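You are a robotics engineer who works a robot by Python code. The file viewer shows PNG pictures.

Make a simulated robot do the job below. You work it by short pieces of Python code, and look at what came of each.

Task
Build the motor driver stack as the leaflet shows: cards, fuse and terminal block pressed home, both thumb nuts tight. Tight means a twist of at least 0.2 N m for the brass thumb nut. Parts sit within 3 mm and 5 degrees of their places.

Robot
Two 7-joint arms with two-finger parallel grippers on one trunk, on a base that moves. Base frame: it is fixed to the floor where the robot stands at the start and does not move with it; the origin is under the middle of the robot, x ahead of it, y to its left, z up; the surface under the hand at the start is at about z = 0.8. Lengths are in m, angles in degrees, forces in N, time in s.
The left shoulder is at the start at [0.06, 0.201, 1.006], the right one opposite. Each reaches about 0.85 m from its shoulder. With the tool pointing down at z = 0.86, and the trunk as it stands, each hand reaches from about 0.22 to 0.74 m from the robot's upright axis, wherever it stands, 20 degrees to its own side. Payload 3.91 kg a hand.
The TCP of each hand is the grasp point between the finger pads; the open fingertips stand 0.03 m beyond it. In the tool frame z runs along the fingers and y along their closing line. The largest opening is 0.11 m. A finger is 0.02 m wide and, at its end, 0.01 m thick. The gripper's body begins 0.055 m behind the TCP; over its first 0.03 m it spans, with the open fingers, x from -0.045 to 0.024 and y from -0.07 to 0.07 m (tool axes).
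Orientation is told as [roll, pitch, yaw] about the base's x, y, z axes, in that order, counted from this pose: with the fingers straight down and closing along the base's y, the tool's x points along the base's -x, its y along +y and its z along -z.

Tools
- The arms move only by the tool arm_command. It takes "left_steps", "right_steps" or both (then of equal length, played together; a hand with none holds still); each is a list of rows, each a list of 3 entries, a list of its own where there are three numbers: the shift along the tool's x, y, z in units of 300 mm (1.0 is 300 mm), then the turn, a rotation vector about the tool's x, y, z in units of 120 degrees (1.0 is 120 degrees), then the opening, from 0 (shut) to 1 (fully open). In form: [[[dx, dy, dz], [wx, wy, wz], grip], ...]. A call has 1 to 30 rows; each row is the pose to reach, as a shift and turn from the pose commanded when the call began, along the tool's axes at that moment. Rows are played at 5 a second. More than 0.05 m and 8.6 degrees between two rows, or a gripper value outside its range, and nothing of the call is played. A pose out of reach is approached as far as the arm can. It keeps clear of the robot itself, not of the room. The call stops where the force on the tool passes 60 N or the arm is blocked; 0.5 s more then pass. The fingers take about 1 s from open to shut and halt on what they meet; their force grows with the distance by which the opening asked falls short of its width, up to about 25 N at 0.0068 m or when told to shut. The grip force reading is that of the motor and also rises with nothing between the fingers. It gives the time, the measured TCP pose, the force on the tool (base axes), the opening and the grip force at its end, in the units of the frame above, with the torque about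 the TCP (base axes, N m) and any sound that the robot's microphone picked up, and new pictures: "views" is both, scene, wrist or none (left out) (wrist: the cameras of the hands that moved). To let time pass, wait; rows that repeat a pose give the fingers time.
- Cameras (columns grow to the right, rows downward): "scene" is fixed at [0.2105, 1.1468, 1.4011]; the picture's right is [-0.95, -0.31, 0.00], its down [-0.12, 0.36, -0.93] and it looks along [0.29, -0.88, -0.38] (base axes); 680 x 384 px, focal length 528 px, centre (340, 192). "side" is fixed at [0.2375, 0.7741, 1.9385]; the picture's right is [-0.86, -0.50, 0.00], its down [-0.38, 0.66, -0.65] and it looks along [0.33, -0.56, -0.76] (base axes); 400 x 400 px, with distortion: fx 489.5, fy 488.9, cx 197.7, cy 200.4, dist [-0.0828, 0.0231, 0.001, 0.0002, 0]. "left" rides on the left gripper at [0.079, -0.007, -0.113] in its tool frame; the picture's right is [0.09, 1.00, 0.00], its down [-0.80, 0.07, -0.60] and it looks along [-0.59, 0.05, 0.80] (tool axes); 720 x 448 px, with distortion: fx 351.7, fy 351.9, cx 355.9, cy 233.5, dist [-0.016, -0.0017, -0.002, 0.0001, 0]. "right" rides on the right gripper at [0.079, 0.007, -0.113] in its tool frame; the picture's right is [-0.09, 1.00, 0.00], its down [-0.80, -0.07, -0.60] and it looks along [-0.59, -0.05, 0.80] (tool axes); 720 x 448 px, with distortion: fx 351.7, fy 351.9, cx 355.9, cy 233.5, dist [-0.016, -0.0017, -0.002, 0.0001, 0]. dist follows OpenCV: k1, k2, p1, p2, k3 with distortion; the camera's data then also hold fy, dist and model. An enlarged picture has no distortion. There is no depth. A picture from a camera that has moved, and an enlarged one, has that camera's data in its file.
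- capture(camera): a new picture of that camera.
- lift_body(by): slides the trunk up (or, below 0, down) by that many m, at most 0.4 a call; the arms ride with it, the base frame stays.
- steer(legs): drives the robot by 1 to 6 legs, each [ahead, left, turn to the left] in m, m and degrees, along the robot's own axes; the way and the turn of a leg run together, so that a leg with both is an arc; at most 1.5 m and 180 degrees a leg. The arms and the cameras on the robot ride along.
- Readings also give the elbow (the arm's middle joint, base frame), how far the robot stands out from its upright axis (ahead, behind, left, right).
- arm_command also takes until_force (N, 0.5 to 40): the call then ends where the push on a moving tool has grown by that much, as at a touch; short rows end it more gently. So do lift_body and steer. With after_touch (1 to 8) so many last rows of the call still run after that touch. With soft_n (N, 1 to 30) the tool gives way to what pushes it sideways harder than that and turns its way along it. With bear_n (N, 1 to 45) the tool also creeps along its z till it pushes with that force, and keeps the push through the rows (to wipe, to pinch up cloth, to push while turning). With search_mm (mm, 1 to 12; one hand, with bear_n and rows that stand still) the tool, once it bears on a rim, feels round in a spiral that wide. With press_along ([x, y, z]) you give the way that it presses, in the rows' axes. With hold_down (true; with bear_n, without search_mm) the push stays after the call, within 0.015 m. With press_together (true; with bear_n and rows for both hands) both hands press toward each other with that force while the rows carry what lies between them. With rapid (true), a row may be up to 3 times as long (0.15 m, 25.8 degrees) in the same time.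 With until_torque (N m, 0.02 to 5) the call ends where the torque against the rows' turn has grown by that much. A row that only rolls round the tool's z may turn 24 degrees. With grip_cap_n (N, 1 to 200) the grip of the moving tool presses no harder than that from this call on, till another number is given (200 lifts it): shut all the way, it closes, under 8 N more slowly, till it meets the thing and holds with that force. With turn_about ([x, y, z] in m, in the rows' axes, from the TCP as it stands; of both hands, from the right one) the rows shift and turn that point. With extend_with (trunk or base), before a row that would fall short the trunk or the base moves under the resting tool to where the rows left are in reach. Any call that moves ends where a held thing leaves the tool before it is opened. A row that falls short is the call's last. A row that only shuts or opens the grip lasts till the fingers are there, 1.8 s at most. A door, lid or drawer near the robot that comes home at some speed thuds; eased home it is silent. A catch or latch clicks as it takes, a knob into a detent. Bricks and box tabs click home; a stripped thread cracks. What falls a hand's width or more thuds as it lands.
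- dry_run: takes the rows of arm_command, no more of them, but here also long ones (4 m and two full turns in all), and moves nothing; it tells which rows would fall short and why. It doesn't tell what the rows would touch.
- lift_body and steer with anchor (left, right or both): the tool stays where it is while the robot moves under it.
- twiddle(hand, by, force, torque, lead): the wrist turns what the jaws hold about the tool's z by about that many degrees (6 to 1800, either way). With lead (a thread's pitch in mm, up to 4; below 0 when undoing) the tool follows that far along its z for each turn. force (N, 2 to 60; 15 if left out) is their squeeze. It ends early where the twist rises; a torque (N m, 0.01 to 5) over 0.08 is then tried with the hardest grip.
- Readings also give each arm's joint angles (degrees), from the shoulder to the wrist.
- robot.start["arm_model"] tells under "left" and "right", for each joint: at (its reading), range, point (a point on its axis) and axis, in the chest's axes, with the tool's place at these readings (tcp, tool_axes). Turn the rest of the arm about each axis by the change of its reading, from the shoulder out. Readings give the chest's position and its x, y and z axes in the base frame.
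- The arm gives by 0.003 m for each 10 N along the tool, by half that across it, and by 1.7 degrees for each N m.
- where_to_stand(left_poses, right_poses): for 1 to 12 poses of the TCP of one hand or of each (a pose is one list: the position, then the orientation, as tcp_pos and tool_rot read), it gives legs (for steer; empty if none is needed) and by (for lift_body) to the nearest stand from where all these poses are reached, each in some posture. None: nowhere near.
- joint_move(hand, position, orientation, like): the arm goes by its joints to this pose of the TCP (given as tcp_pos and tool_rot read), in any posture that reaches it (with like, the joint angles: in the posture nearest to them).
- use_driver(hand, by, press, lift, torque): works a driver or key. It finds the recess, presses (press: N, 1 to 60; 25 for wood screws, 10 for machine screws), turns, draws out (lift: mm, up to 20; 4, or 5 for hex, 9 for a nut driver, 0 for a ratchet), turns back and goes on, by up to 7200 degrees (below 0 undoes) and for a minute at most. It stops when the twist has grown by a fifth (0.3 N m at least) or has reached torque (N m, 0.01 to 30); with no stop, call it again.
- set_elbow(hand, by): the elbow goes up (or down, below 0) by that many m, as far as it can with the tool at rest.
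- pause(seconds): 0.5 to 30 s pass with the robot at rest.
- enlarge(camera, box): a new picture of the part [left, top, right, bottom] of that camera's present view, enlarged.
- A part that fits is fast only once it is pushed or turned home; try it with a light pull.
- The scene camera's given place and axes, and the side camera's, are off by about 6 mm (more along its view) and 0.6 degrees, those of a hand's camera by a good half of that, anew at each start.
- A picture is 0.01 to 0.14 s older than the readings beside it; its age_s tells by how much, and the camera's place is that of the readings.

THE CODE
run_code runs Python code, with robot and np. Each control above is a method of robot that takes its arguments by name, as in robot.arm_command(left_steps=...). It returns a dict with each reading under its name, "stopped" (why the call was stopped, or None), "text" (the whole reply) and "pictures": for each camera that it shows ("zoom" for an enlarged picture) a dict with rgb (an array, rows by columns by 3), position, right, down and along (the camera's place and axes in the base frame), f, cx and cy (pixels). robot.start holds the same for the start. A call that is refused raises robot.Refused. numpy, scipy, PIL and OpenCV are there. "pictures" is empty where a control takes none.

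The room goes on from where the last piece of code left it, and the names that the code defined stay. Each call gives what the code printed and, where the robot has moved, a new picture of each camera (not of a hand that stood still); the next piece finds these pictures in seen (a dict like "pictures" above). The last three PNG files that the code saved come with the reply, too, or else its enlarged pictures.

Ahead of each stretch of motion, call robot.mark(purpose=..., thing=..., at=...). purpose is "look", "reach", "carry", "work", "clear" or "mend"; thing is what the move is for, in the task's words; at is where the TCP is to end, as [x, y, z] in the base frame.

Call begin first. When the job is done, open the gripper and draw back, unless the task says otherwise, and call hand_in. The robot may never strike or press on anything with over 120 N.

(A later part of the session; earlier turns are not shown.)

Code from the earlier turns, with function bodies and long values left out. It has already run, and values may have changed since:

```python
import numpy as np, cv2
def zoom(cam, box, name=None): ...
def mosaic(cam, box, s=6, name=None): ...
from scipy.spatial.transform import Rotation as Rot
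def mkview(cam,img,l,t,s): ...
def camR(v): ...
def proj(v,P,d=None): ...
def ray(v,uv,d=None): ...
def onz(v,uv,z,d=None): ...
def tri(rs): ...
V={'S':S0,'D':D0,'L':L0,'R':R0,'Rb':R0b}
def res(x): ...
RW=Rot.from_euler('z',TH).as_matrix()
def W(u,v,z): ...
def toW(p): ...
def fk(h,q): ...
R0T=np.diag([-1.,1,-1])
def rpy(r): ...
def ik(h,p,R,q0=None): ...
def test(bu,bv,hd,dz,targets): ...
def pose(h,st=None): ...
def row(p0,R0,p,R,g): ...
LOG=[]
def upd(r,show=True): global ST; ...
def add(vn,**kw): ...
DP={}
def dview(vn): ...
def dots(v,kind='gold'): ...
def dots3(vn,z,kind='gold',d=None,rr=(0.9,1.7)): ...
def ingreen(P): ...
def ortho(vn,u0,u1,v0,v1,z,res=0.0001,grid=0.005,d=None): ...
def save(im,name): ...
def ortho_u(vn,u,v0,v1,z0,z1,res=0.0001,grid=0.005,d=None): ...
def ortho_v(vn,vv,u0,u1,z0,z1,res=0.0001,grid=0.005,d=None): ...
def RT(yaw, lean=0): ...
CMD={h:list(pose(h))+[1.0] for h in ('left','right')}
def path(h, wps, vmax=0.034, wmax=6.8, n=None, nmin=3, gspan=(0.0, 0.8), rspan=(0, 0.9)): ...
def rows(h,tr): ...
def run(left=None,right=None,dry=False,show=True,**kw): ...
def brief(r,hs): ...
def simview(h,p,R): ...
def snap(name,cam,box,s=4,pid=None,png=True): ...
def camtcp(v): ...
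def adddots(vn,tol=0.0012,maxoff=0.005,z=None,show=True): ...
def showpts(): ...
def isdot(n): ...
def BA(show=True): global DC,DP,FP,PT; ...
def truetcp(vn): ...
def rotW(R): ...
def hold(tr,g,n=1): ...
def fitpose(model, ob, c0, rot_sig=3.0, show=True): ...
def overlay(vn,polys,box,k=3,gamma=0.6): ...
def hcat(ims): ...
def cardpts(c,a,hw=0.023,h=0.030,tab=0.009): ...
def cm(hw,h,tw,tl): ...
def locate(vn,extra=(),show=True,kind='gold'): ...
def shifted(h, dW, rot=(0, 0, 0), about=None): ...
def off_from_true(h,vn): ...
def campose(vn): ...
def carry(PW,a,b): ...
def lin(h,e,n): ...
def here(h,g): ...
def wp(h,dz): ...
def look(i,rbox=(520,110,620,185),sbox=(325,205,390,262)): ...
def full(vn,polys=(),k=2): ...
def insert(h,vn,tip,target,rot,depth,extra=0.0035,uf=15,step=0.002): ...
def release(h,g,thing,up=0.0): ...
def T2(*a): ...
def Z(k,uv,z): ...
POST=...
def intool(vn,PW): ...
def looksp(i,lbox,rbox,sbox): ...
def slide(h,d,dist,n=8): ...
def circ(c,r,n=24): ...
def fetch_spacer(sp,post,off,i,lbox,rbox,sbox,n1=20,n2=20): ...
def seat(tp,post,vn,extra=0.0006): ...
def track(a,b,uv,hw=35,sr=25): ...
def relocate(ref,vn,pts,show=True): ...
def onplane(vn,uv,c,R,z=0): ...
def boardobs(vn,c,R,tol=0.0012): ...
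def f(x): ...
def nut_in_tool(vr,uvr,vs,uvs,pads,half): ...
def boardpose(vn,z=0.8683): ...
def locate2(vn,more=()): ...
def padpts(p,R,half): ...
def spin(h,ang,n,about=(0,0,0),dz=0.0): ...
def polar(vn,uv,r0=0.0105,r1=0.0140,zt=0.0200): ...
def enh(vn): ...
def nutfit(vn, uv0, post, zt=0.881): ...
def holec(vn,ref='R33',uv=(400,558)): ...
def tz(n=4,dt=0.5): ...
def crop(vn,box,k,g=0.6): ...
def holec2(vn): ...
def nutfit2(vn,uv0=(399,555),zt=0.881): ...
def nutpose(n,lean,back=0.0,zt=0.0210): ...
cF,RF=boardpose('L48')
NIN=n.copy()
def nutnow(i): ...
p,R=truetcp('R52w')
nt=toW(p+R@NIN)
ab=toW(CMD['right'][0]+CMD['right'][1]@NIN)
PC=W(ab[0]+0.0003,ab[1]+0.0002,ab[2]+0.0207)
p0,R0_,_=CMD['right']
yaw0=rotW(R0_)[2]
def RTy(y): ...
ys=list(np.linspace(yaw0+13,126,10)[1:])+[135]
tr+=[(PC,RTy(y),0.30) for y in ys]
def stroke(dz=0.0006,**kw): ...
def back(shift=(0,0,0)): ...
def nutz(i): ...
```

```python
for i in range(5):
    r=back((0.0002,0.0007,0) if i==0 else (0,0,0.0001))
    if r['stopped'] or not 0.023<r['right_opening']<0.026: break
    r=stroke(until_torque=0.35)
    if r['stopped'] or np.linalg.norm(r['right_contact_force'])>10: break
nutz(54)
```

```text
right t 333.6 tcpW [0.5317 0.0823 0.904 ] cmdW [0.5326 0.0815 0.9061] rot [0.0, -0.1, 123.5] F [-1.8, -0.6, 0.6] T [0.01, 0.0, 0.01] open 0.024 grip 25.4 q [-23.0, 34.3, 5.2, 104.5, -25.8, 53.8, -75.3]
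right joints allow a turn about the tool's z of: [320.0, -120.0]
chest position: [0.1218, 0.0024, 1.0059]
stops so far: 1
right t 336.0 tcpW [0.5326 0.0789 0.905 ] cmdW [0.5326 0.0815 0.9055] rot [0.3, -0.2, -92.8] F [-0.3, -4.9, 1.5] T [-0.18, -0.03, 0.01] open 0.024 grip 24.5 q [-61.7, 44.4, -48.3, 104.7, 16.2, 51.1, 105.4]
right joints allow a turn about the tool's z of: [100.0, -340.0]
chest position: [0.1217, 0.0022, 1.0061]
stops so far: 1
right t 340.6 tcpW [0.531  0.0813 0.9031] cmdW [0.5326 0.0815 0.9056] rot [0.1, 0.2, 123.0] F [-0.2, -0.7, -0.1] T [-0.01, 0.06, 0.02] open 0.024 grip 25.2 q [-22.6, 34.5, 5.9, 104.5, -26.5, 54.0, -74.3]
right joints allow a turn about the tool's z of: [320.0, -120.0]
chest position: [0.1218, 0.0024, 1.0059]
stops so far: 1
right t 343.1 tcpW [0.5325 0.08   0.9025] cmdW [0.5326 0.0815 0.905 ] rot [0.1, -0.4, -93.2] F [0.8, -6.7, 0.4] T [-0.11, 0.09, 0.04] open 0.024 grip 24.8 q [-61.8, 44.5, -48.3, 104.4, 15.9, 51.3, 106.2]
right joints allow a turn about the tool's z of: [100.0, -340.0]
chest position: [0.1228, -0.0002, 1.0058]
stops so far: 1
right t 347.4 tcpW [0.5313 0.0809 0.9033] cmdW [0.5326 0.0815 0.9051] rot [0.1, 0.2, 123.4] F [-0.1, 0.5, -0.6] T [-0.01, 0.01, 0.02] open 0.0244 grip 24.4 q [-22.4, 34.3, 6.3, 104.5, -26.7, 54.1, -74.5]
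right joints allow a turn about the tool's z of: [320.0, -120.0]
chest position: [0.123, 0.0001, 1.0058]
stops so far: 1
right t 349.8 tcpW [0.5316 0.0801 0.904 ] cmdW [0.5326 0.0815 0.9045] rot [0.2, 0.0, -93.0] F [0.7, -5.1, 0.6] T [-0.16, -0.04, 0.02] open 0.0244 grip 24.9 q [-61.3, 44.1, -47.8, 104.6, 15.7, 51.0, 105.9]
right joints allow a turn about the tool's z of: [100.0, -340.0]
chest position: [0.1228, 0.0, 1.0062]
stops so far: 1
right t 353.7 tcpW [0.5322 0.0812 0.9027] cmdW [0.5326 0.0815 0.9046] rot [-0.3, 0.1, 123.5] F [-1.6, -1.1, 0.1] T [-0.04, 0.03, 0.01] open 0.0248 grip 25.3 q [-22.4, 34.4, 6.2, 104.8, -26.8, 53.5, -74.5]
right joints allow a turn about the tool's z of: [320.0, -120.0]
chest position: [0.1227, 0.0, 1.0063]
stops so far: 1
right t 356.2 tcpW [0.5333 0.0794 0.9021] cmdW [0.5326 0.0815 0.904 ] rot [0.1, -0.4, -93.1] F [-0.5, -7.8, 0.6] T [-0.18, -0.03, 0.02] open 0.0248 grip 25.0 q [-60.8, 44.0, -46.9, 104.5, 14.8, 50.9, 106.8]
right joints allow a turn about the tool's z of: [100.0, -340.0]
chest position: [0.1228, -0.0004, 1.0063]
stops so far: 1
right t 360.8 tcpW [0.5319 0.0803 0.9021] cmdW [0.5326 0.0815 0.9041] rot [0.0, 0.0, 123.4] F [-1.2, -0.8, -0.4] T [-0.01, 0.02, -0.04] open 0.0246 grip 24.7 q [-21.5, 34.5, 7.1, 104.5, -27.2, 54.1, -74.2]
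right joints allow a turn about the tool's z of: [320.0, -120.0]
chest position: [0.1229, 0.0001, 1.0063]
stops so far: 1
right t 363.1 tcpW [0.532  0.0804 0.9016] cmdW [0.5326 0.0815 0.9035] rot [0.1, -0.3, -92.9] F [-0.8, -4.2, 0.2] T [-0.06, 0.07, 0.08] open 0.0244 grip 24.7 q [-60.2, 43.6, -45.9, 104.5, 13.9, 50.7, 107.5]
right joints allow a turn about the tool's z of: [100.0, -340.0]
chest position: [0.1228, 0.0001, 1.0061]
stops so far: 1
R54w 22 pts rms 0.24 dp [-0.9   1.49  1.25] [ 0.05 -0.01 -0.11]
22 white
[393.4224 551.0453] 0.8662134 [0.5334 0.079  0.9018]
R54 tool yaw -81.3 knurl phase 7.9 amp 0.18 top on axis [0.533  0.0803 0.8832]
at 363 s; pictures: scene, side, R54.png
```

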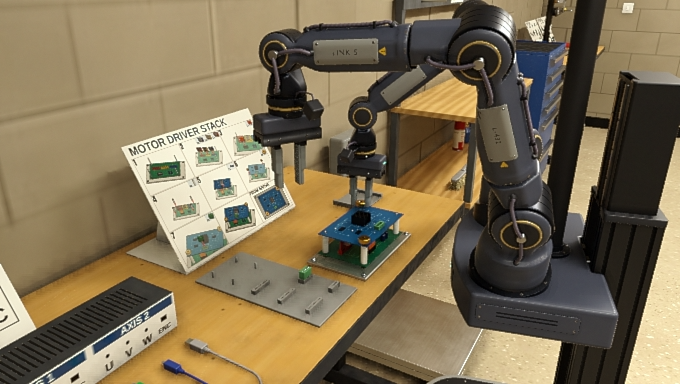

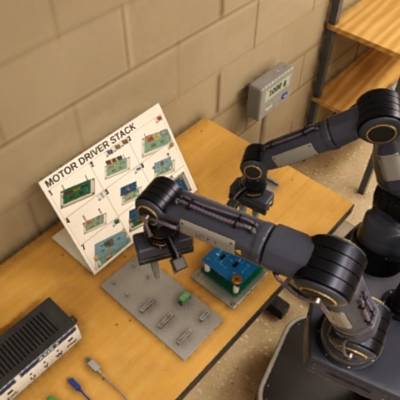

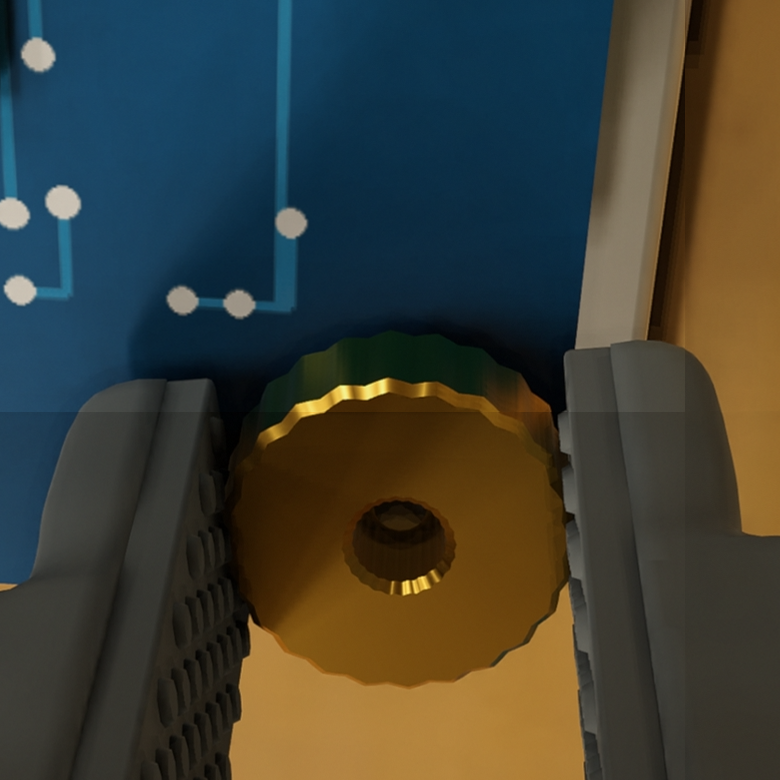

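```python
robot.mark(purpose="work",thing="thumb nut",at=list(CMD['right'][0]))
r=back((0,-0.0003,0))
r=stroke(dz=0.0002,until_torque=0.35)
print(r['stopped'])
nutz(60)
```

```text
right t 368.1 tcpW [0.5321 0.0801 0.9017] cmdW [0.5326 0.0812 0.9035] rot [0.0, -0.2, 123.4] F [-1.3, -0.5, 1.3] T [-0.06, 0.06, 0.02] open 0.0245 grip 25.2 q [-21.0, 34.6, 7.7, 104.5, -27.5, 54.1, -73.9]
right joints allow a turn about the tool's z of: [320.0, -120.0]
chest position: [0.1228, 0.0, 1.0063]
stops so far: 1
right t 371.3 tcpW [0.5318 0.0812 0.9006] cmdW [0.5326 0.0812 0.9033] rot [0.2, 0.0, -92.3] F [0.8, -0.5, -0.1] T [-0.02, 0.04, 0.19] open 0.0242 grip 25.1 q [-59.8, 43.3, -45.2, 104.6, 13.6, 50.3, 107.3]
right joints allow a turn about the tool's z of: [100.0, -340.0]
chest position: [0.1229, 0.0003, 1.0062]
stops so far: 1
None
R60w 22 pts rms 0.22 dp [-0.25  0.87  1.39] [ 0.01 -0.02 -0.09]
22 white
[397.3752 560.7662] 0.85349554 [0.5332 0.0797 0.9016]
R60 tool yaw -80.8 knurl phase 11.2 amp 0.18 top on axis [0.5331 0.0803 0.883 ]
at 371 s; pictures: scene, side, R60.png
```

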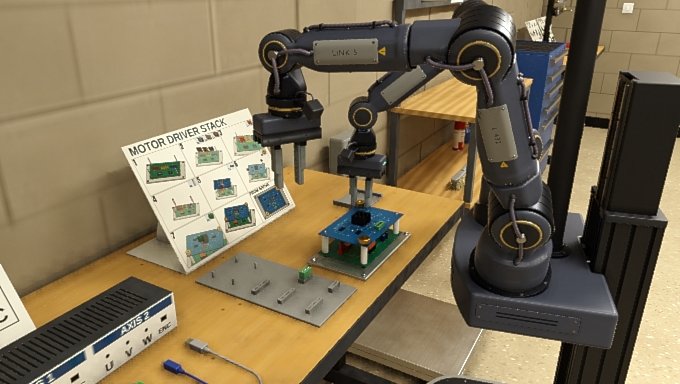

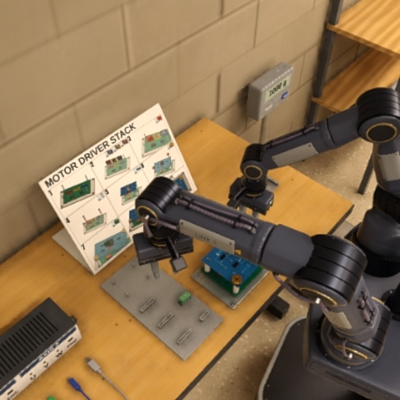

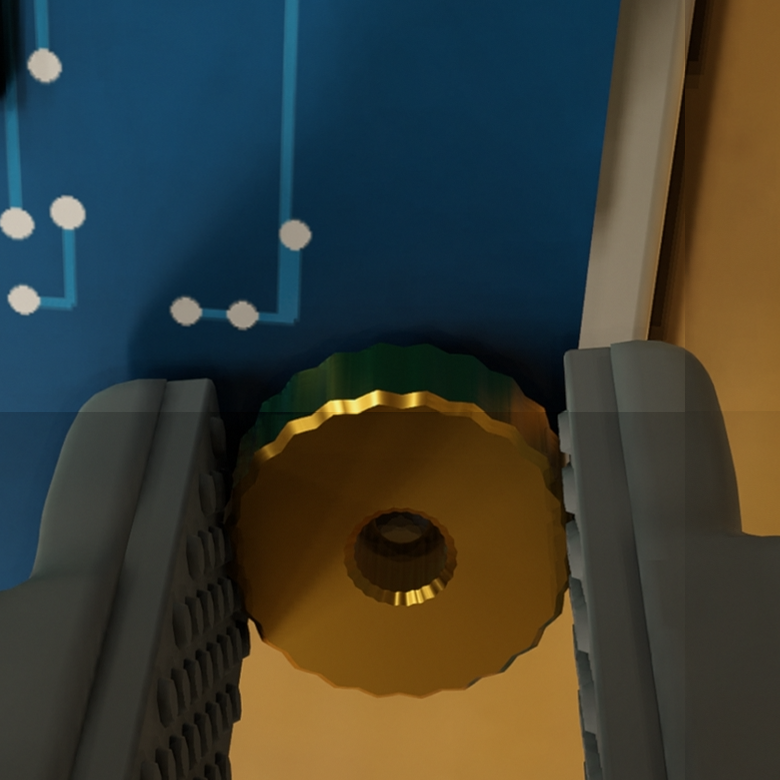

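```python
robot.mark(purpose="work",thing="thumb nut",at=list(CMD['right'][0]))
r=back((0,0,0))
r=stroke(dz=0.0,until_torque=0.35)
print(r['stopped'])
nutz(61); nutfit2('R61',(397,560)); nutfit2('R60',(397,560))
```

```text
right t 375.0 tcpW [0.532  0.0816 0.9018] cmdW [0.5326 0.0812 0.9033] rot [-0.1, -0.2, 123.4] F [-1.7, -1.3, 0.3] T [-0.06, 0.02, -0.01] open 0.0242 grip 25.2 q [-21.1, 34.6, 7.6, 104.6, -27.5, 53.9, -73.9]
right joints allow a turn about the tool's z of: [320.0, -120.0]
chest position: [0.1229, 0.0001, 1.0062]
stops so far: 1
right t 379.0 tcpW [0.5325 0.0816 0.902 ] cmdW [0.5326 0.0812 0.9033] rot [0.5, -0.1, -92.7] F [2.9, 0.3, 0.3] T [0.01, -0.02, 0.14] open 0.0244 grip 25.0 q [-59.9, 42.9, -45.1, 104.9, 13.1, 50.0, 107.8]
right joints allow a turn about the tool's z of: [100.0, -340.0]
chest position: [0.1232, 0.0014, 1.005]
stops so far: 1
None
R61w 22 pts rms 0.22 dp [0.43 1.14 1.25] [ 0.05  0.11 -0.35]
22 white
[394.6694 558.5078] 0.8693974 [0.5332 0.0795 0.9017]
R61 tool yaw -80.8 knurl phase 8.6 amp 0.19 top on axis [0.5329 0.0803 0.883 ]
R61 yaw -80.8 phase 7.4 in hand 1.8 centre px [398.6 556.1]
R60 yaw -80.8 phase 10.9 in hand 13.3 centre px [398.6 559. ]
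at 379 s; pictures: scene, side, R61.png
```

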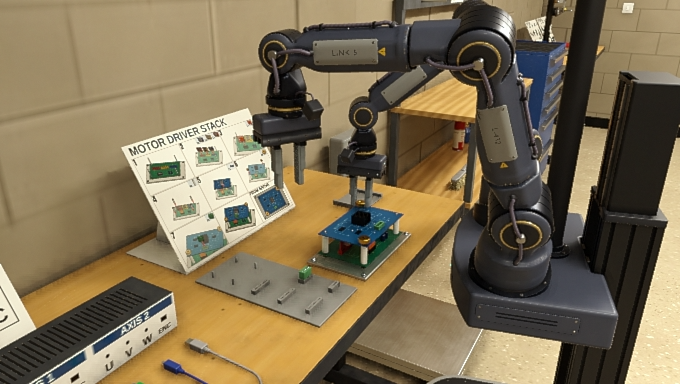

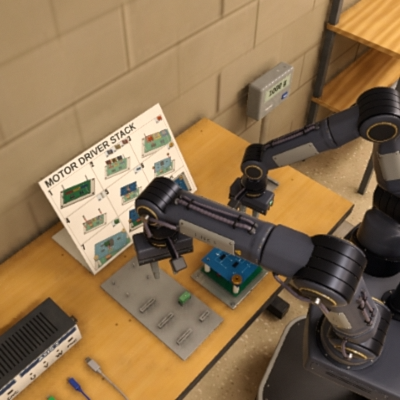

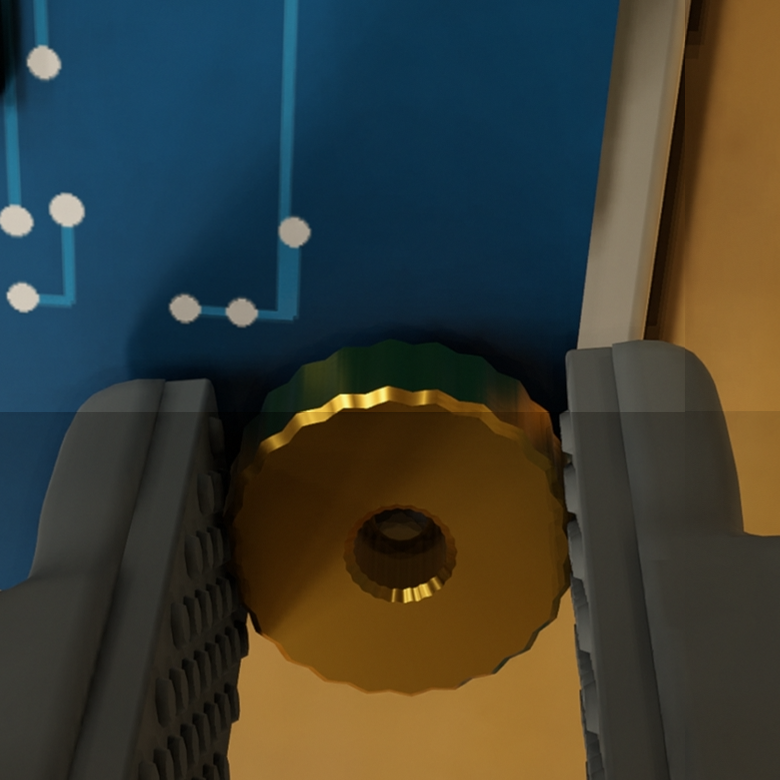

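```python
for l in LOG[-75:]:
    if 'right_wrist_torque' in l:
        print(l['t'],toW(l['right_tcp_pos']).round(4),l['right_tool_rot'][2],l['right_wrist_torque'],l['right_contact_force'],l['right_opening'],(l['stopped'] or '')[:110])
```

```text
98.6 [ 0.5185 -0.1109  1.1018] 18.3 [-0.02, 0.0, 0.0] [-0.1, 0.4, 0.8] 0.0499 
99.3 [ 0.5187 -0.111   1.1017] 18.3 [0.01, -0.01, -0.04] [0.6, -0.8, -0.5] 0.0499 
103.9 [ 0.5187 -0.1106  1.1017] 18.3 [-0.01, -0.02, -0.04] [-0.1, 0.5, 0.3] 0.0499 
108.0 [ 0.5187 -0.1108  1.1017] 18.3 [-0.03, -0.04, -0.05] [-0.1, -0.6, 0.3] 0.0499 
111.1 [ 0.5186 -0.111   1.1018] 18.3 [-0.03, 0.01, 0.01] [-0.9, -0.9, -0.7] 0.0499 
111.8 [ 0.5187 -0.1108  1.1016] 18.3 [0.01, -0.05, 0.0] [0.9, 0.5, 0.1] 0.0499 
116.8 [ 0.6303 -0.092   0.851 ] -11.6 [-0.18, -0.07, -0.04] [-0.7, 0.8, 1.8] 0.0336 
121.2 [0.4862 0.1652 0.9176] -11.6 [-0.01, -0.02, -0.03] [1.3, -0.3, -1.1] 0.0336 
123.1 [0.4854 0.1664 0.9043] -11.4 [-0.23, 0.2, -0.05] [0.8, 0.5, 3.3] 0.0336 
124.2 [0.485  0.1657 0.9041] -11.4 [0.02, -0.03, -0.01] [0.5, 0.5, -0.3] 0.0464 
127.9 [0.6883 0.1447 0.8492] -11.5 [0.0, -0.02, 0.02] [0.8, 0.3, 0.2] 0.0407 
129.6 [0.6881 0.1445 0.8344] -11.4 [-0.01, 0.01, 0.01] [0.0, -0.8, -0.1] 0.0242 
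134.2 [0.4341 0.251  0.9115] -11.4 [-0.01, 0.01, -0.01] [-0.2, -0.1, -1.2] 0.0245 
136.0 [0.4341 0.2509 0.9056] -11.4 [0.04, -0.02, 0.01] [1.4, 0.6, 1.4] 0.0245 
139.4 [0.4354 0.2519 0.9066] -131.2 [0.07, -0.04, 0.05] [4.3, 2.6, 3.1] 0.0245 
142.7 [0.4362 0.251  0.9049] -11.4 [0.02, -0.01, 0.01] [0.2, -0.3, 0.0] 0.0332 
201.7 [0.4347 0.2518 0.9032] -142.2 [-0.01, 0.0, 0.04] [0.8, 0.9, -0.2] 0.0384 
255.8 [0.4343 0.2524 0.9039] 13.3 [0.03, -0.01, -0.03] [0.6, 0.2, -0.1] 0.0385 it turns too hard, or the strokes slip, at about 0.20 N m
256.7 [0.4344 0.2514 0.9015] 13.3 [0.08, 0.01, 0.02] [-0.4, 3.0, -0.2] 0.0248 
259.4 [0.4342 0.2514 0.9013] -10.4 [0.1, 0.01, 0.09] [-1.4, 3.5, -0.2] 0.0245 
259.9 [0.4342 0.2514 0.9013] -10.5 [0.13, 0.0, 0.05] [-1.1, 3.9, 0.2] 0.0245 
268.8 [0.4345 0.2514 0.9016] -130.8 [-0.1, -0.04, 0.1] [0.6, -1.7, 0.2] 0.024 
271.7 [0.434  0.2513 0.9014] 9.3 [0.06, -0.01, 0.02] [0.4, 1.2, 1.1] 0.024 
278.0 [0.4343 0.2516 0.901 ] -42.6 [0.03, 0.0, 0.11] [0.3, 1.1, 0.5] 0.0242 
278.5 [0.4343 0.2516 0.901 ] -42.7 [0.0, 0.0, 0.09] [-0.1, 0.3, -0.5] 0.0243 
279.0 [0.4343 0.2516 0.901 ] -42.7 [0.01, -0.03, 0.07] [0.0, 0.0, 0.2] 0.0243 
279.5 [0.4344 0.2515 0.901 ] -42.7 [0.08, -0.07, -0.01] [-0.8, 0.0, 0.4] 0.0243 
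280.4 [0.4344 0.2515 0.9011] -44.4 [0.05, -0.06, -0.12] [-0.2, 1.2, -0.2] 0.0243 stopped in row 2 (right hand): the torque grew by the amount asked; the commanded pose is now the measured one
280.9 [0.4344 0.2515 0.9011] -44.3 [0.04, 0.03, -0.07] [0.0, 0.6, -0.1] 0.0243 
281.4 [0.4344 0.2515 0.9011] -44.3 [0.05, 0.01, -0.04] [0.3, 0.5, -0.3] 0.0243 
281.9 [0.4344 0.2515 0.9011] -44.3 [0.01, -0.02, -0.06] [0.9, 0.5, -0.5] 0.0243 
282.4 [0.4344 0.2515 0.9011] -44.3 [0.03, 0.0, -0.05] [0.6, 0.8, -0.1] 0.0243 
282.9 [0.4344 0.2515 0.9011] -44.3 [0.08, 0.01, -0.02] [-0.2, 0.9, -0.1] 0.0243 
283.8 [0.4348 0.2513 0.9011] -46.9 [0.02, 0.03, -0.08] [-0.4, 1.1, -0.5] 0.0243 stopped in row 3 (right hand): the torque grew by the amount asked; the commanded pose is now the measured one
284.4 [0.4348 0.2513 0.9011] -46.9 [0.04, 0.02, -0.04] [-0.6, 1.7, 0.1] 0.0243 
284.9 [0.4348 0.2513 0.9011] -46.9 [0.04, 0.01, -0.04] [-1.0, 1.5, -0.8] 0.0243 
285.4 [0.4348 0.2513 0.9011] -46.9 [0.02, 0.04, -0.02] [-1.4, 0.9, 1.0] 0.0243 
285.9 [0.4348 0.2513 0.9011] -46.8 [0.05, -0.01, -0.05] [-1.1, 1.7, 0.8] 0.0243 
287.2 [0.4347 0.2517 0.901 ] -116.5 [0.03, 0.05, 0.08] [-1.9, 1.0, 1.3] 0.0247 
287.9 [0.4348 0.2516 0.9011] -128.7 [-0.04, 0.02, 0.18] [-0.8, 1.0, 0.7] 0.0241 
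288.7 [0.4348 0.2516 0.9011] -128.8 [0.0, 0.02, 0.09] [-0.6, 1.0, 0.9] 0.0241 
289.5 [0.4348 0.2516 0.9011] -128.8 [-0.03, -0.03, 0.06] [-1.3, 1.1, 0.4] 0.0241 
290.3 [0.4348 0.2516 0.9011] -128.8 [0.02, 0.02, 0.05] [-0.8, 2.5, -0.2] 0.0241 
291.1 [0.4348 0.2516 0.9011] -128.8 [0.0, -0.02, 0.06] [-0.4, 1.1, -0.1] 0.0241 
291.9 [0.4348 0.2516 0.9011] -128.8 [0.0, 0.0, 0.08] [-0.5, 1.4, -0.1] 0.0241 
292.7 [0.4348 0.2516 0.9011] -128.8 [0.02, -0.02, 0.07] [-0.2, 1.7, -0.8] 0.0241 
293.3 [0.4349 0.2516 0.9013] -142.6 [0.02, 0.08, 0.1] [-2.8, 0.6, 0.2] 0.0243 
296.2 [0.4339 0.2513 0.9013] 17.3 [0.01, -0.01, -0.01] [0.7, -0.6, -0.1] 0.0337 
299.6 [0.4348 0.2519 0.9009] -13.3 [0.02, 0.03, -0.08] [-0.2, 1.3, 0.4] 0.0242 stopped in row 10 (right hand): the torque grew by the amount asked; the commanded pose is now the measured on
301.4 [0.4355 0.2509 0.8999] -108.8 [0.03, -0.06, 0.16] [-0.3, 0.3, 0.4] 0.0243 
301.9 [0.4355 0.2499 0.9012] -115.8 [0.02, 0.04, 0.15] [-1.1, -0.5, 0.5] 0.0247 
302.7 [0.436  0.2501 0.901 ] -115.9 [0.0, 0.02, -0.01] [-1.2, -0.4, 0.2] 0.0393 
309.6 [ 0.8873 -0.1406  0.8535] -11.9 [0.0, -0.02, -0.03] [0.1, -0.7, -0.3] 0.0393 
311.4 [ 0.8867 -0.1411  0.8344] -11.8 [-0.03, 0.06, 0.05] [-0.3, 0.7, -0.6] 0.0245 
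316.9 [0.5276 0.0806 0.9102] -11.8 [0.02, 0.04, 0.01] [0.3, 0.2, -1.0] 0.0245 
318.9 [0.5297 0.0826 0.9103] -11.8 [-0.01, 0.02, -0.03] [0.1, 0.4, -0.9] 0.0245 stopped in row 7 (right hand): the force on the tool changed by as much as was asked; the commanded pose now l
319.4 [0.5291 0.0823 0.9098] -11.8 [0.0, 0.0, -0.01] [-0.2, 0.4, 0.3] 0.0245 
320.6 [0.5289 0.0821 0.9068] -11.9 [-0.07, 0.0, 0.03] [1.2, -3.7, 2.8] 0.0245 
323.4 [0.5325 0.0841 0.907 ] -100.1 [-0.04, -0.01, 0.01] [2.8, 1.1, 1.2] 0.0245 
327.5 [0.5316 0.0806 0.9049] 123.4 [0.02, 0.04, -0.02] [-1.0, 0.3, -0.1] 0.0245 
329.9 [0.533  0.0788 0.905 ] -92.8 [-0.09, 0.1, 0.03] [1.6, -2.5, 0.4] 0.0244 
333.6 [0.5317 0.0823 0.904 ] 123.5 [0.01, 0.0, 0.01] [-1.8, -0.6, 0.6] 0.024 
336.0 [0.5326 0.0789 0.905 ] -92.8 [-0.18, -0.03, 0.01] [-0.3, -4.9, 1.5] 0.024 
340.6 [0.531  0.0813 0.9031] 123.0 [-0.01, 0.06, 0.02] [-0.2, -0.7, -0.1] 0.024 
343.1 [0.5325 0.08   0.9025] -93.2 [-0.11, 0.09, 0.04] [0.8, -6.7, 0.4] 0.024 
347.4 [0.5313 0.0809 0.9033] 123.4 [-0.01, 0.01, 0.02] [-0.1, 0.5, -0.6] 0.0244 
349.8 [0.5316 0.0801 0.904 ] -93.0 [-0.16, -0.04, 0.02] [0.7, -5.1, 0.6] 0.0244 
353.7 [0.5322 0.0812 0.9027] 123.5 [-0.04, 0.03, 0.01] [-1.6, -1.1, 0.1] 0.0248 
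356.2 [0.5333 0.0794 0.9021] -93.1 [-0.18, -0.03, 0.02] [-0.5, -7.8, 0.6] 0.0248 
360.8 [0.5319 0.0803 0.9021] 123.4 [-0.01, 0.02, -0.04] [-1.2, -0.8, -0.4] 0.0246 
363.1 [0.532  0.0804 0.9016] -92.9 [-0.06, 0.07, 0.08] [-0.8, -4.2, 0.2] 0.0244 
368.1 [0.5321 0.0801 0.9017] 123.4 [-0.06, 0.06, 0.02] [-1.3, -0.5, 1.3] 0.0245 
371.3 [0.5318 0.0812 0.9006] -92.3 [-0.02, 0.04, 0.19] [0.8, -0.5, -0.1] 0.0242 
375.0 [0.532  0.0816 0.9018] 123.4 [-0.06, 0.02, -0.01] [-1.7, -1.3, 0.3] 0.0242 
379.0 [0.5325 0.0816 0.902 ] -92.7 [0.01, -0.02, 0.14] [2.9, 0.3, 0.3] 0.0244
at 379 s; pictures: none, as the robot has not moved
```

```python
robot.mark(purpose="work",thing="thumb nut",at=list(CMD['right'][0]))
p,R,g=CMD['right']; a=np.cumsum([12]+[24-0.01]*4+[12])
r=run(right=[(p,R,0.30)]+[(p,R@Rot.from_euler('z',-x,degrees=True).as_matrix(),0.30) for x in a],views='none')
snap('R62w','right',[100,0,500,280],s=3,pid='R62',png=False); locate2('R62w'); snap('R62','right',[280,105,410,235],s=6,pid='R62'); nutfit2('R62',(397,560))
CMD['right'][2]=0.30
tr=[here('right',0.0)]*3+[(a_,b_,0.0) for a_,b_,_ in spin('right',42,7)]
r=run(right=tr,views='none',until_torque=0.21)
print(r['stopped'])
snap('R63w','right',[100,0,500,280],s=3,pid='R63',png=False); locate2('R63w'); snap('R63','right',[280,105,410,235],s=6,pid='R63'); nutfit2('R63',(397,560))
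```

```text
right t 381.4 tcpW [0.5331 0.0812 0.902 ] cmdW [0.5326 0.0812 0.9033] rot [-0.1, -0.2, 27.6] F [-0.2, -0.8, -0.3] T [-0.02, 0.01, 0.0] open 0.0333 grip 0.0 q [-37.3, 35.0, -13.6, 104.8, -13.6, 50.3, 10.4]
right joints allow a turn about the tool's z of: [220.0, -220.0]
chest position: [0.1229, 0.001, 1.005]
stops so far: 1
R62w 12 pts rms 0.21 dp [-1.08  0.75 -0.59] [-0.08 -0.1  -0.07]
12 white
R62 yaw 38.9 phase 6.0 in hand 2.9 centre px [395.3 549.1]
right t 383.4 tcpW [0.5335 0.081  0.9024] cmdW [0.5326 0.0812 0.9033] rot [-0.1, 0.1, 20.5] F [0.0, -2.3, -0.1] T [-0.07, 0.03, -0.08] open 0.0242 grip 24.8 q [-38.4, 35.3, -15.1, 104.5, -12.4, 50.6, 16.3]
right joints allow a turn about the tool's z of: [220.0, -220.0]
chest position: [0.123, 0.0009, 1.0049]
stops so far: 1
stopped in row 6 (right hand): the torque grew by the amount asked; the commanded pose is now the measured one
stopped in row 6 (right hand): the torque grew by the amount asked; the commanded pose is now the measured one
R63w 12 pts rms 0.21 dp [-0.31 -0.1   0.52] [-0.04 -0.11  0.04]
12 white
R63 yaw 32.0 phase 6.5 in hand 10.4 centre px [399.7 544.5]
at 383 s; pictures: scene, right, side, R62.png, R63.png
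```

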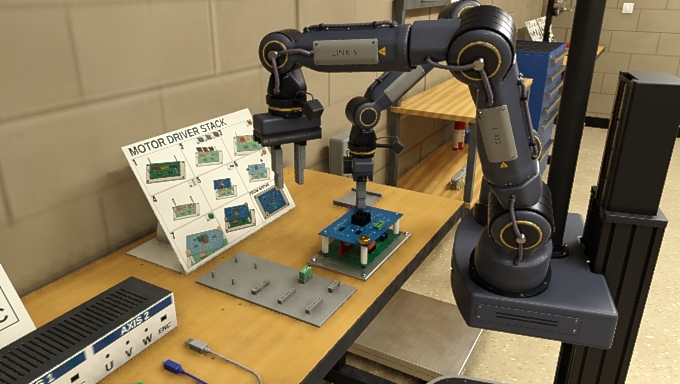

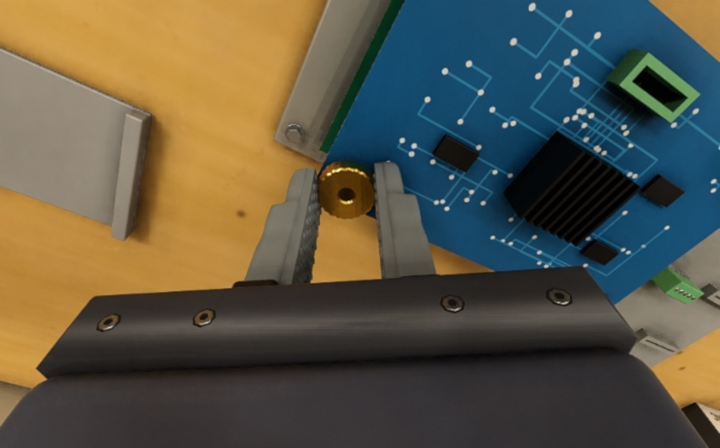

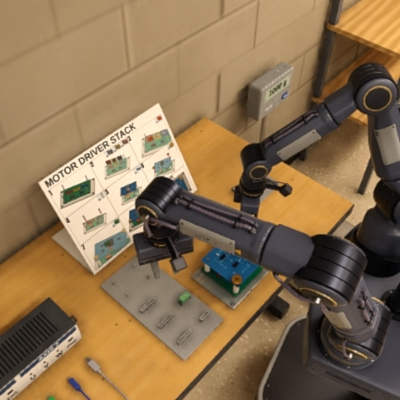

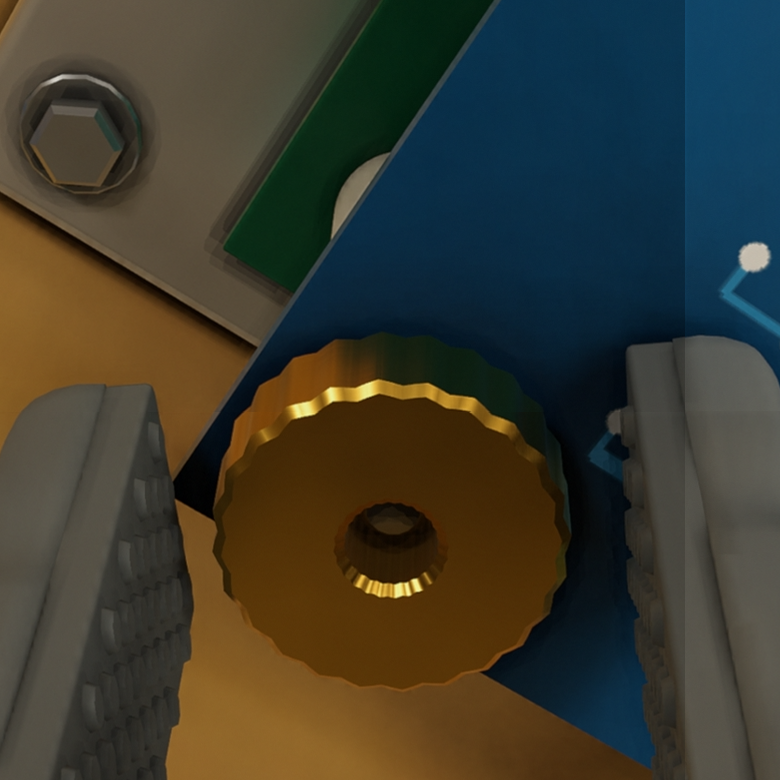

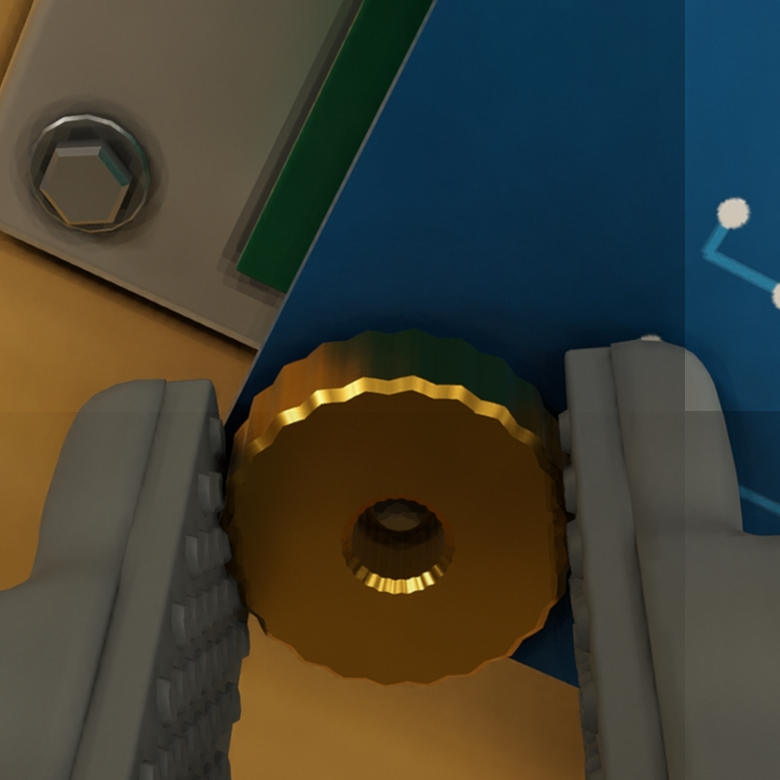

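```python
p,R=pose('right'); CMD['right']=[p,R,0.0]
robot.mark(purpose="work",thing="thumb nut",at=list(p))
a=np.cumsum([12]+[24-0.01]*3+[12]); R0=RT(rotW(R)[2])
tr=[(p+W(-0.0004,0,0.0002)*x/96,R0@Rot.from_euler('z',x,degrees=True).as_matrix(),0.0) for x in a]
r=run(right=tr,views='none')
snap('R64w','right',[100,0,500,280],s=3,pid='R64',png=False); locate2('R64w'); snap('R64','right',[280,105,410,235],s=6,pid='R64'); nutfit2('R64',(397,555))
print(rotW(CMD['right'][1]))
```

```text
right t 384.8 tcpW [0.5336 0.0801 0.9011] cmdW [0.5331 0.081  0.9026] rot [0.0, -0.1, -75.0] F [-0.3, -0.8, -1.2] T [0.0, 0.01, 0.25] open 0.0246 grip 25.2 q [-55.4, 40.6, -38.7, 104.5, 7.1, 49.9, 95.4]
right joints allow a turn about the tool's z of: [120.0, -320.0]
chest position: [0.1228, 0.0012, 1.005]
stops so far: 1
R64w 19 pts rms 0.28 dp [-0.11  2.64  0.56] [ 0.02  0.13 -0.02]
19 white
R64 yaw -63.4 phase 5.3 in hand 6.3 centre px [398.2 546.5]
[  0.     0.   -63.97]
at 385 s; pictures: scene, right, side, R64.png
```

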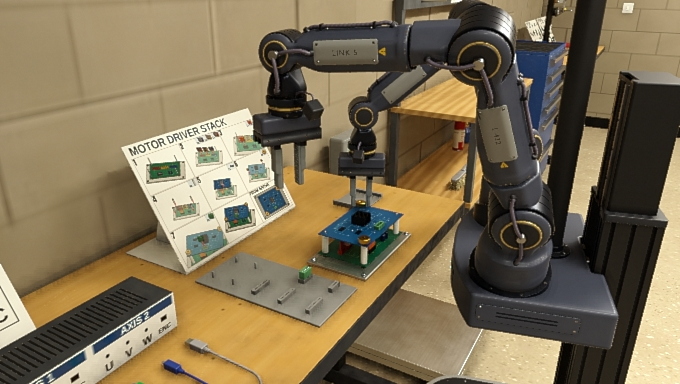

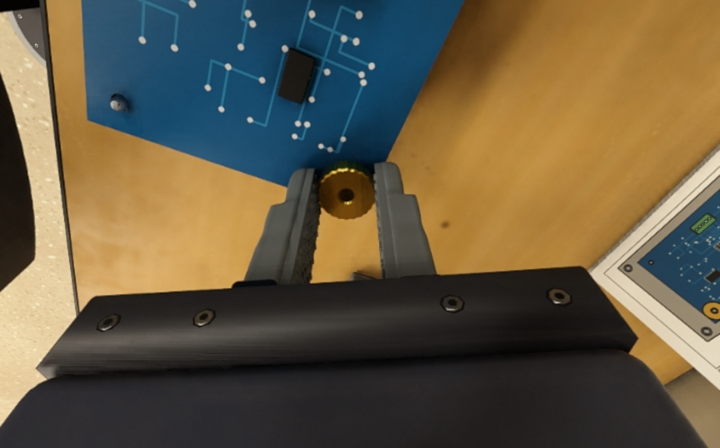

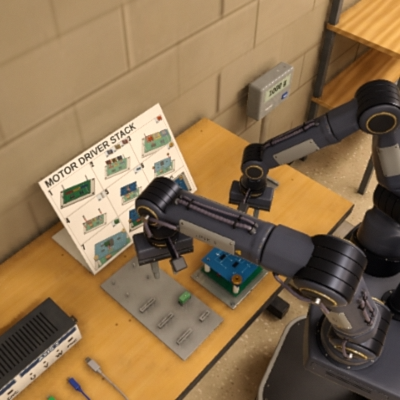

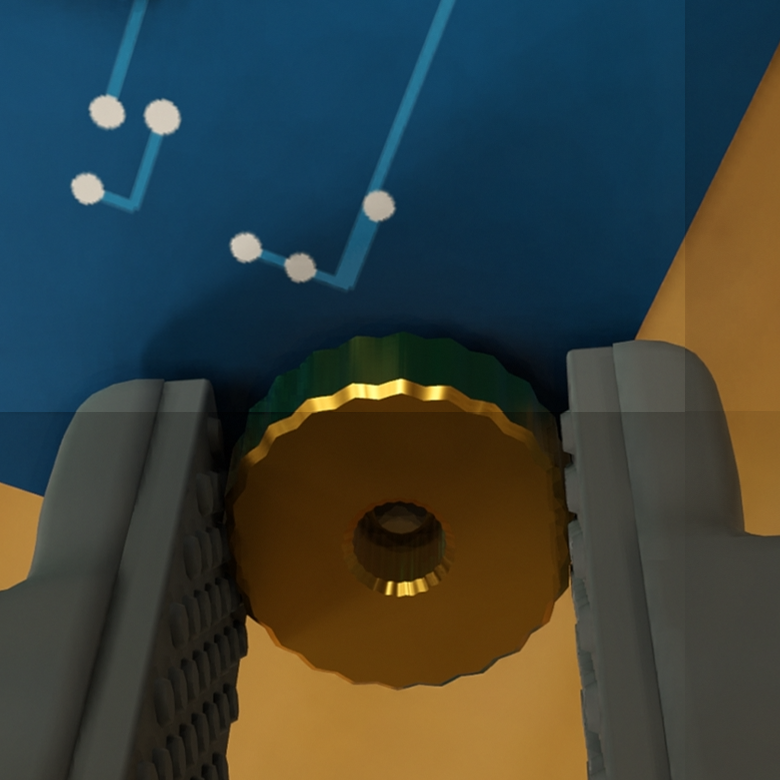

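```python
r=release('right',0.36,'thumb nut')
trR=path('right',[wp('right',0.06),W(0.53,0.03,1.02),(W(0.52,-0.11,1.10),RT(30),0.45)],rspan=(0.2,0.95),gspan=(0.3,0.8))
trL=path('left',[W(0.518,0.365,0.96),(W(0.5202,0.3560,0.875),RT(-90),0.26)],n=len(trR))
run(left=trL,right=trR,dry=True)
robot.mark(purpose="reach",thing="terminal block",at=list(W(0.5202,0.3560,0.8462)))
r=run(left=trL,right=trR,views='none')
snap('L30','left',[250,40,470,240],s=5);
snap('L30w','left',[0,0,720,300],s=2,pid='L30',png=False);
```

```text
every row is in reach
left t 391.7 tcpW [0.5187 0.3557 0.877 ] cmdW [0.5202 0.356  0.875 ] rot [0.0, -0.3, -101.8] F [-0.6, 0.6, -0.2] T [0.0, 0.0, 0.03] open 0.029 grip 0.1 q [6.5, 31.7, 9.9, 100.5, -31.7, 53.4, -82.2]
right t 391.7 tcpW [ 0.5187 -0.1093  1.0992] cmdW [ 0.52 -0.11  1.1 ] rot [-0.1, -0.2, 18.6] F [0.0, 0.6, -0.2] T [-0.02, 0.03, -0.02] open 0.0494 grip 0.1 q [-49.8, -1.3, -34.3, 99.8, -20.2, 86.9, 1.9]
left joints allow a turn about the tool's z of: [100.0, -330.0]
right joints allow a turn about the tool's z of: [170.0, -170.0]
chest position: [0.1224, 0.0002, 1.0062]
stops so far: 1
at 392 s; pictures: scene, right, left, side, L30.png
```

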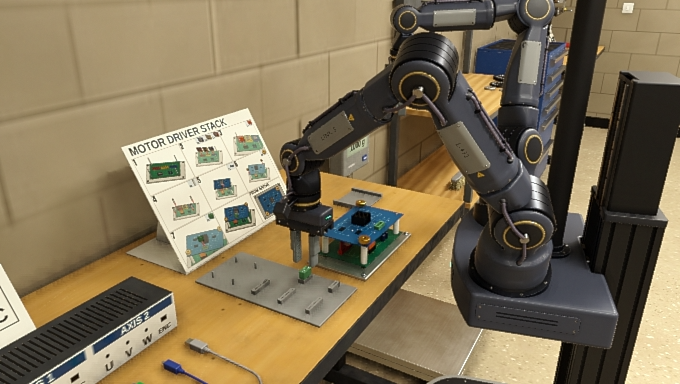

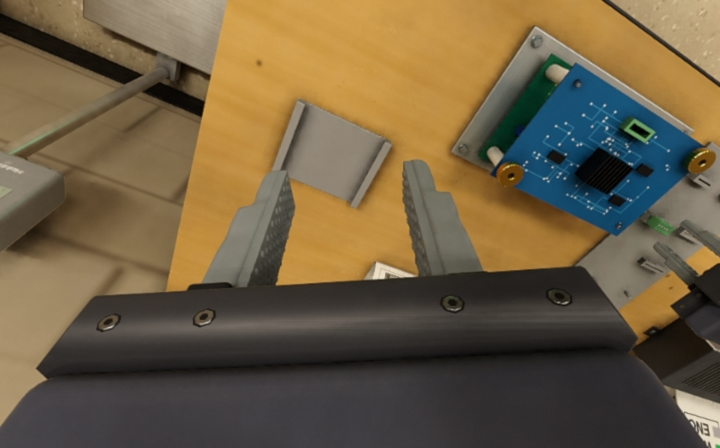

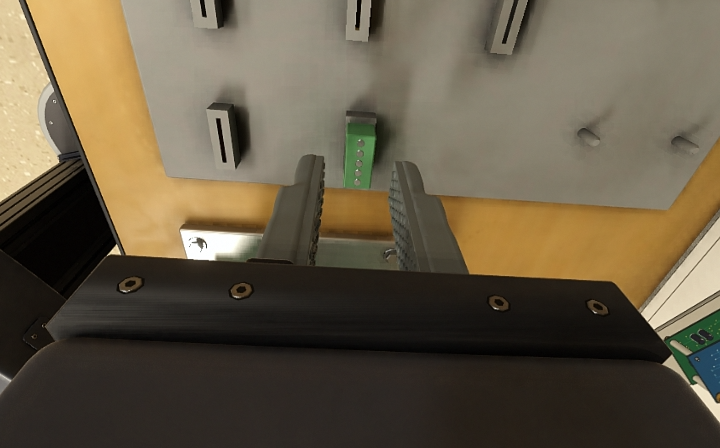

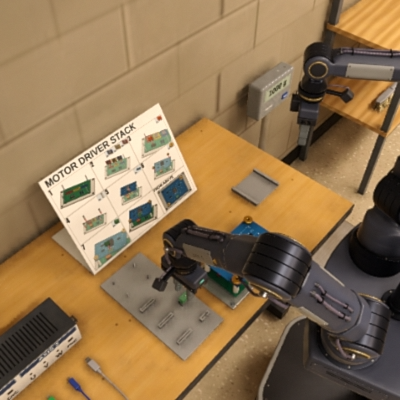

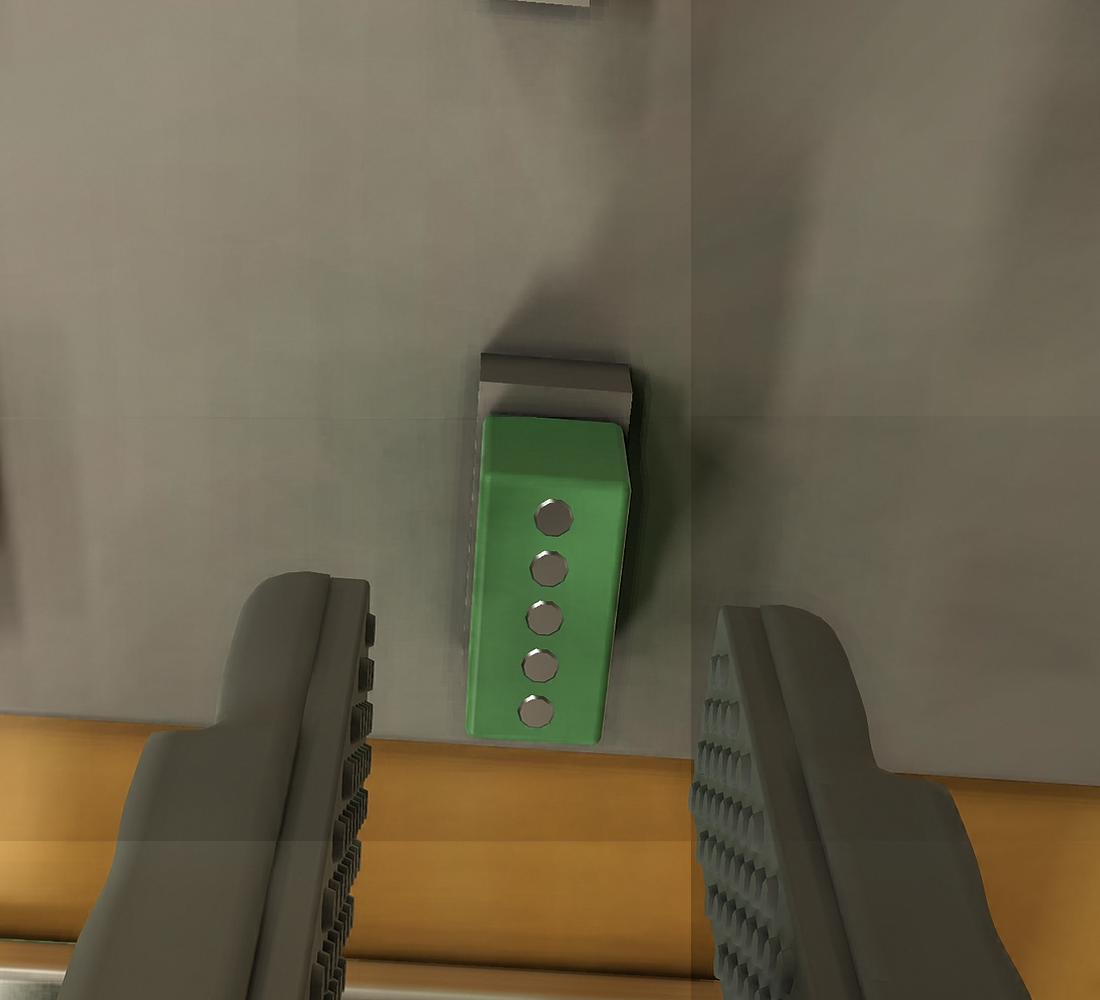

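```python
DP['L30']=np.zeros(6)
pts=[(554,517),(549,568),(544,617.5),(540,665),(535.5,711)]
P=np.array([Z('L30',uv,0.8318) for uv in pts]); print(P.round(4))
print('in tool',(intool('L30',P)*1000).round(2))
print('true tcp',toW(truetcp('L30')[0]),rotW(truetcp('L30')[1]))
d=P[0]-P[-1]; print('yaw',np.degrees(np.arctan2(-d[0],d[1])))
for uv in [(482,474),(630,484),(600,743),(466,736)]: print(Z('L30',uv,0.8310).round(4))
snap('R65','right',[480,50,720,250],s=5);
DP['R65']=np.zeros(6)
try:
    locate2('R65'); boardpose('R65')
except Exception as e: print(e)
print(cF,RF, [k for k in V if k.startswith('R')][:60])
```

```text
[[0.5209 0.3665 0.8318]
 [0.5209 0.3614 0.8318]
 [0.5208 0.3562 0.8318]
 [0.5208 0.3511 0.8318]
 [0.5208 0.346  0.8318]]
in tool [[11.03  0.93 45.92]
 [ 5.9   0.89 45.94]
 [ 0.74  0.84 45.97]
 [-4.39  0.86 45.99]
 [-9.53  0.83 46.02]]
true tcp [0.52   0.3557 0.8778] [ -0.0738  -0.275  -90.0396]
yaw -0.32150521154493344
[0.5139 0.3699 0.831 ]
[0.5277 0.3699 0.831 ]
[0.5277 0.3423 0.831 ]
[0.514  0.3421 0.831 ]
R65 47 pts rms 0.45 dp [-1.9  -0.04 -1.23] [-0.03 -0.01 -0.1 ]
46 white
R65 46 board [483.65 164.74  -0.11] rms 0.27
[0.4836 0.1647 0.8683] [[ 1.      0.0019  0.    ]
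 [-0.0019  1.     -0.    ]
 [-0.      0.      1.    ]] ['R', 'Rb', 'R1', 'R1b', 'R2', 'R2f', 'R4', 'R4w', 'R5w', 'R5', 'R8w', 'R8', 'R10w', 'R10', 'R12w', 'R12', 'R15w', 'R15', 'R17w', 'R17', 'R19w', 'R19', 'R21w', 'R21', 'R22w', 'R22', 'R23', 'R24', 'R24b', 'R26', 'R27', 'R28w', 'R28', 'R29w', 'R29', 'R30w', 'R31w', 'R31', 'R32w', 'R32', 'R33a', 'R33', 'R34', 'R34w', 'R35w', 'R35', 'R36w', 'R36', 'R37', 'R38', 'R39', 'R39w', 'R40', 'R41', 'R42', 'R43', 'R44', 'R45', 'R46', 'R47w']
at 392 s; pictures: R65.png
```

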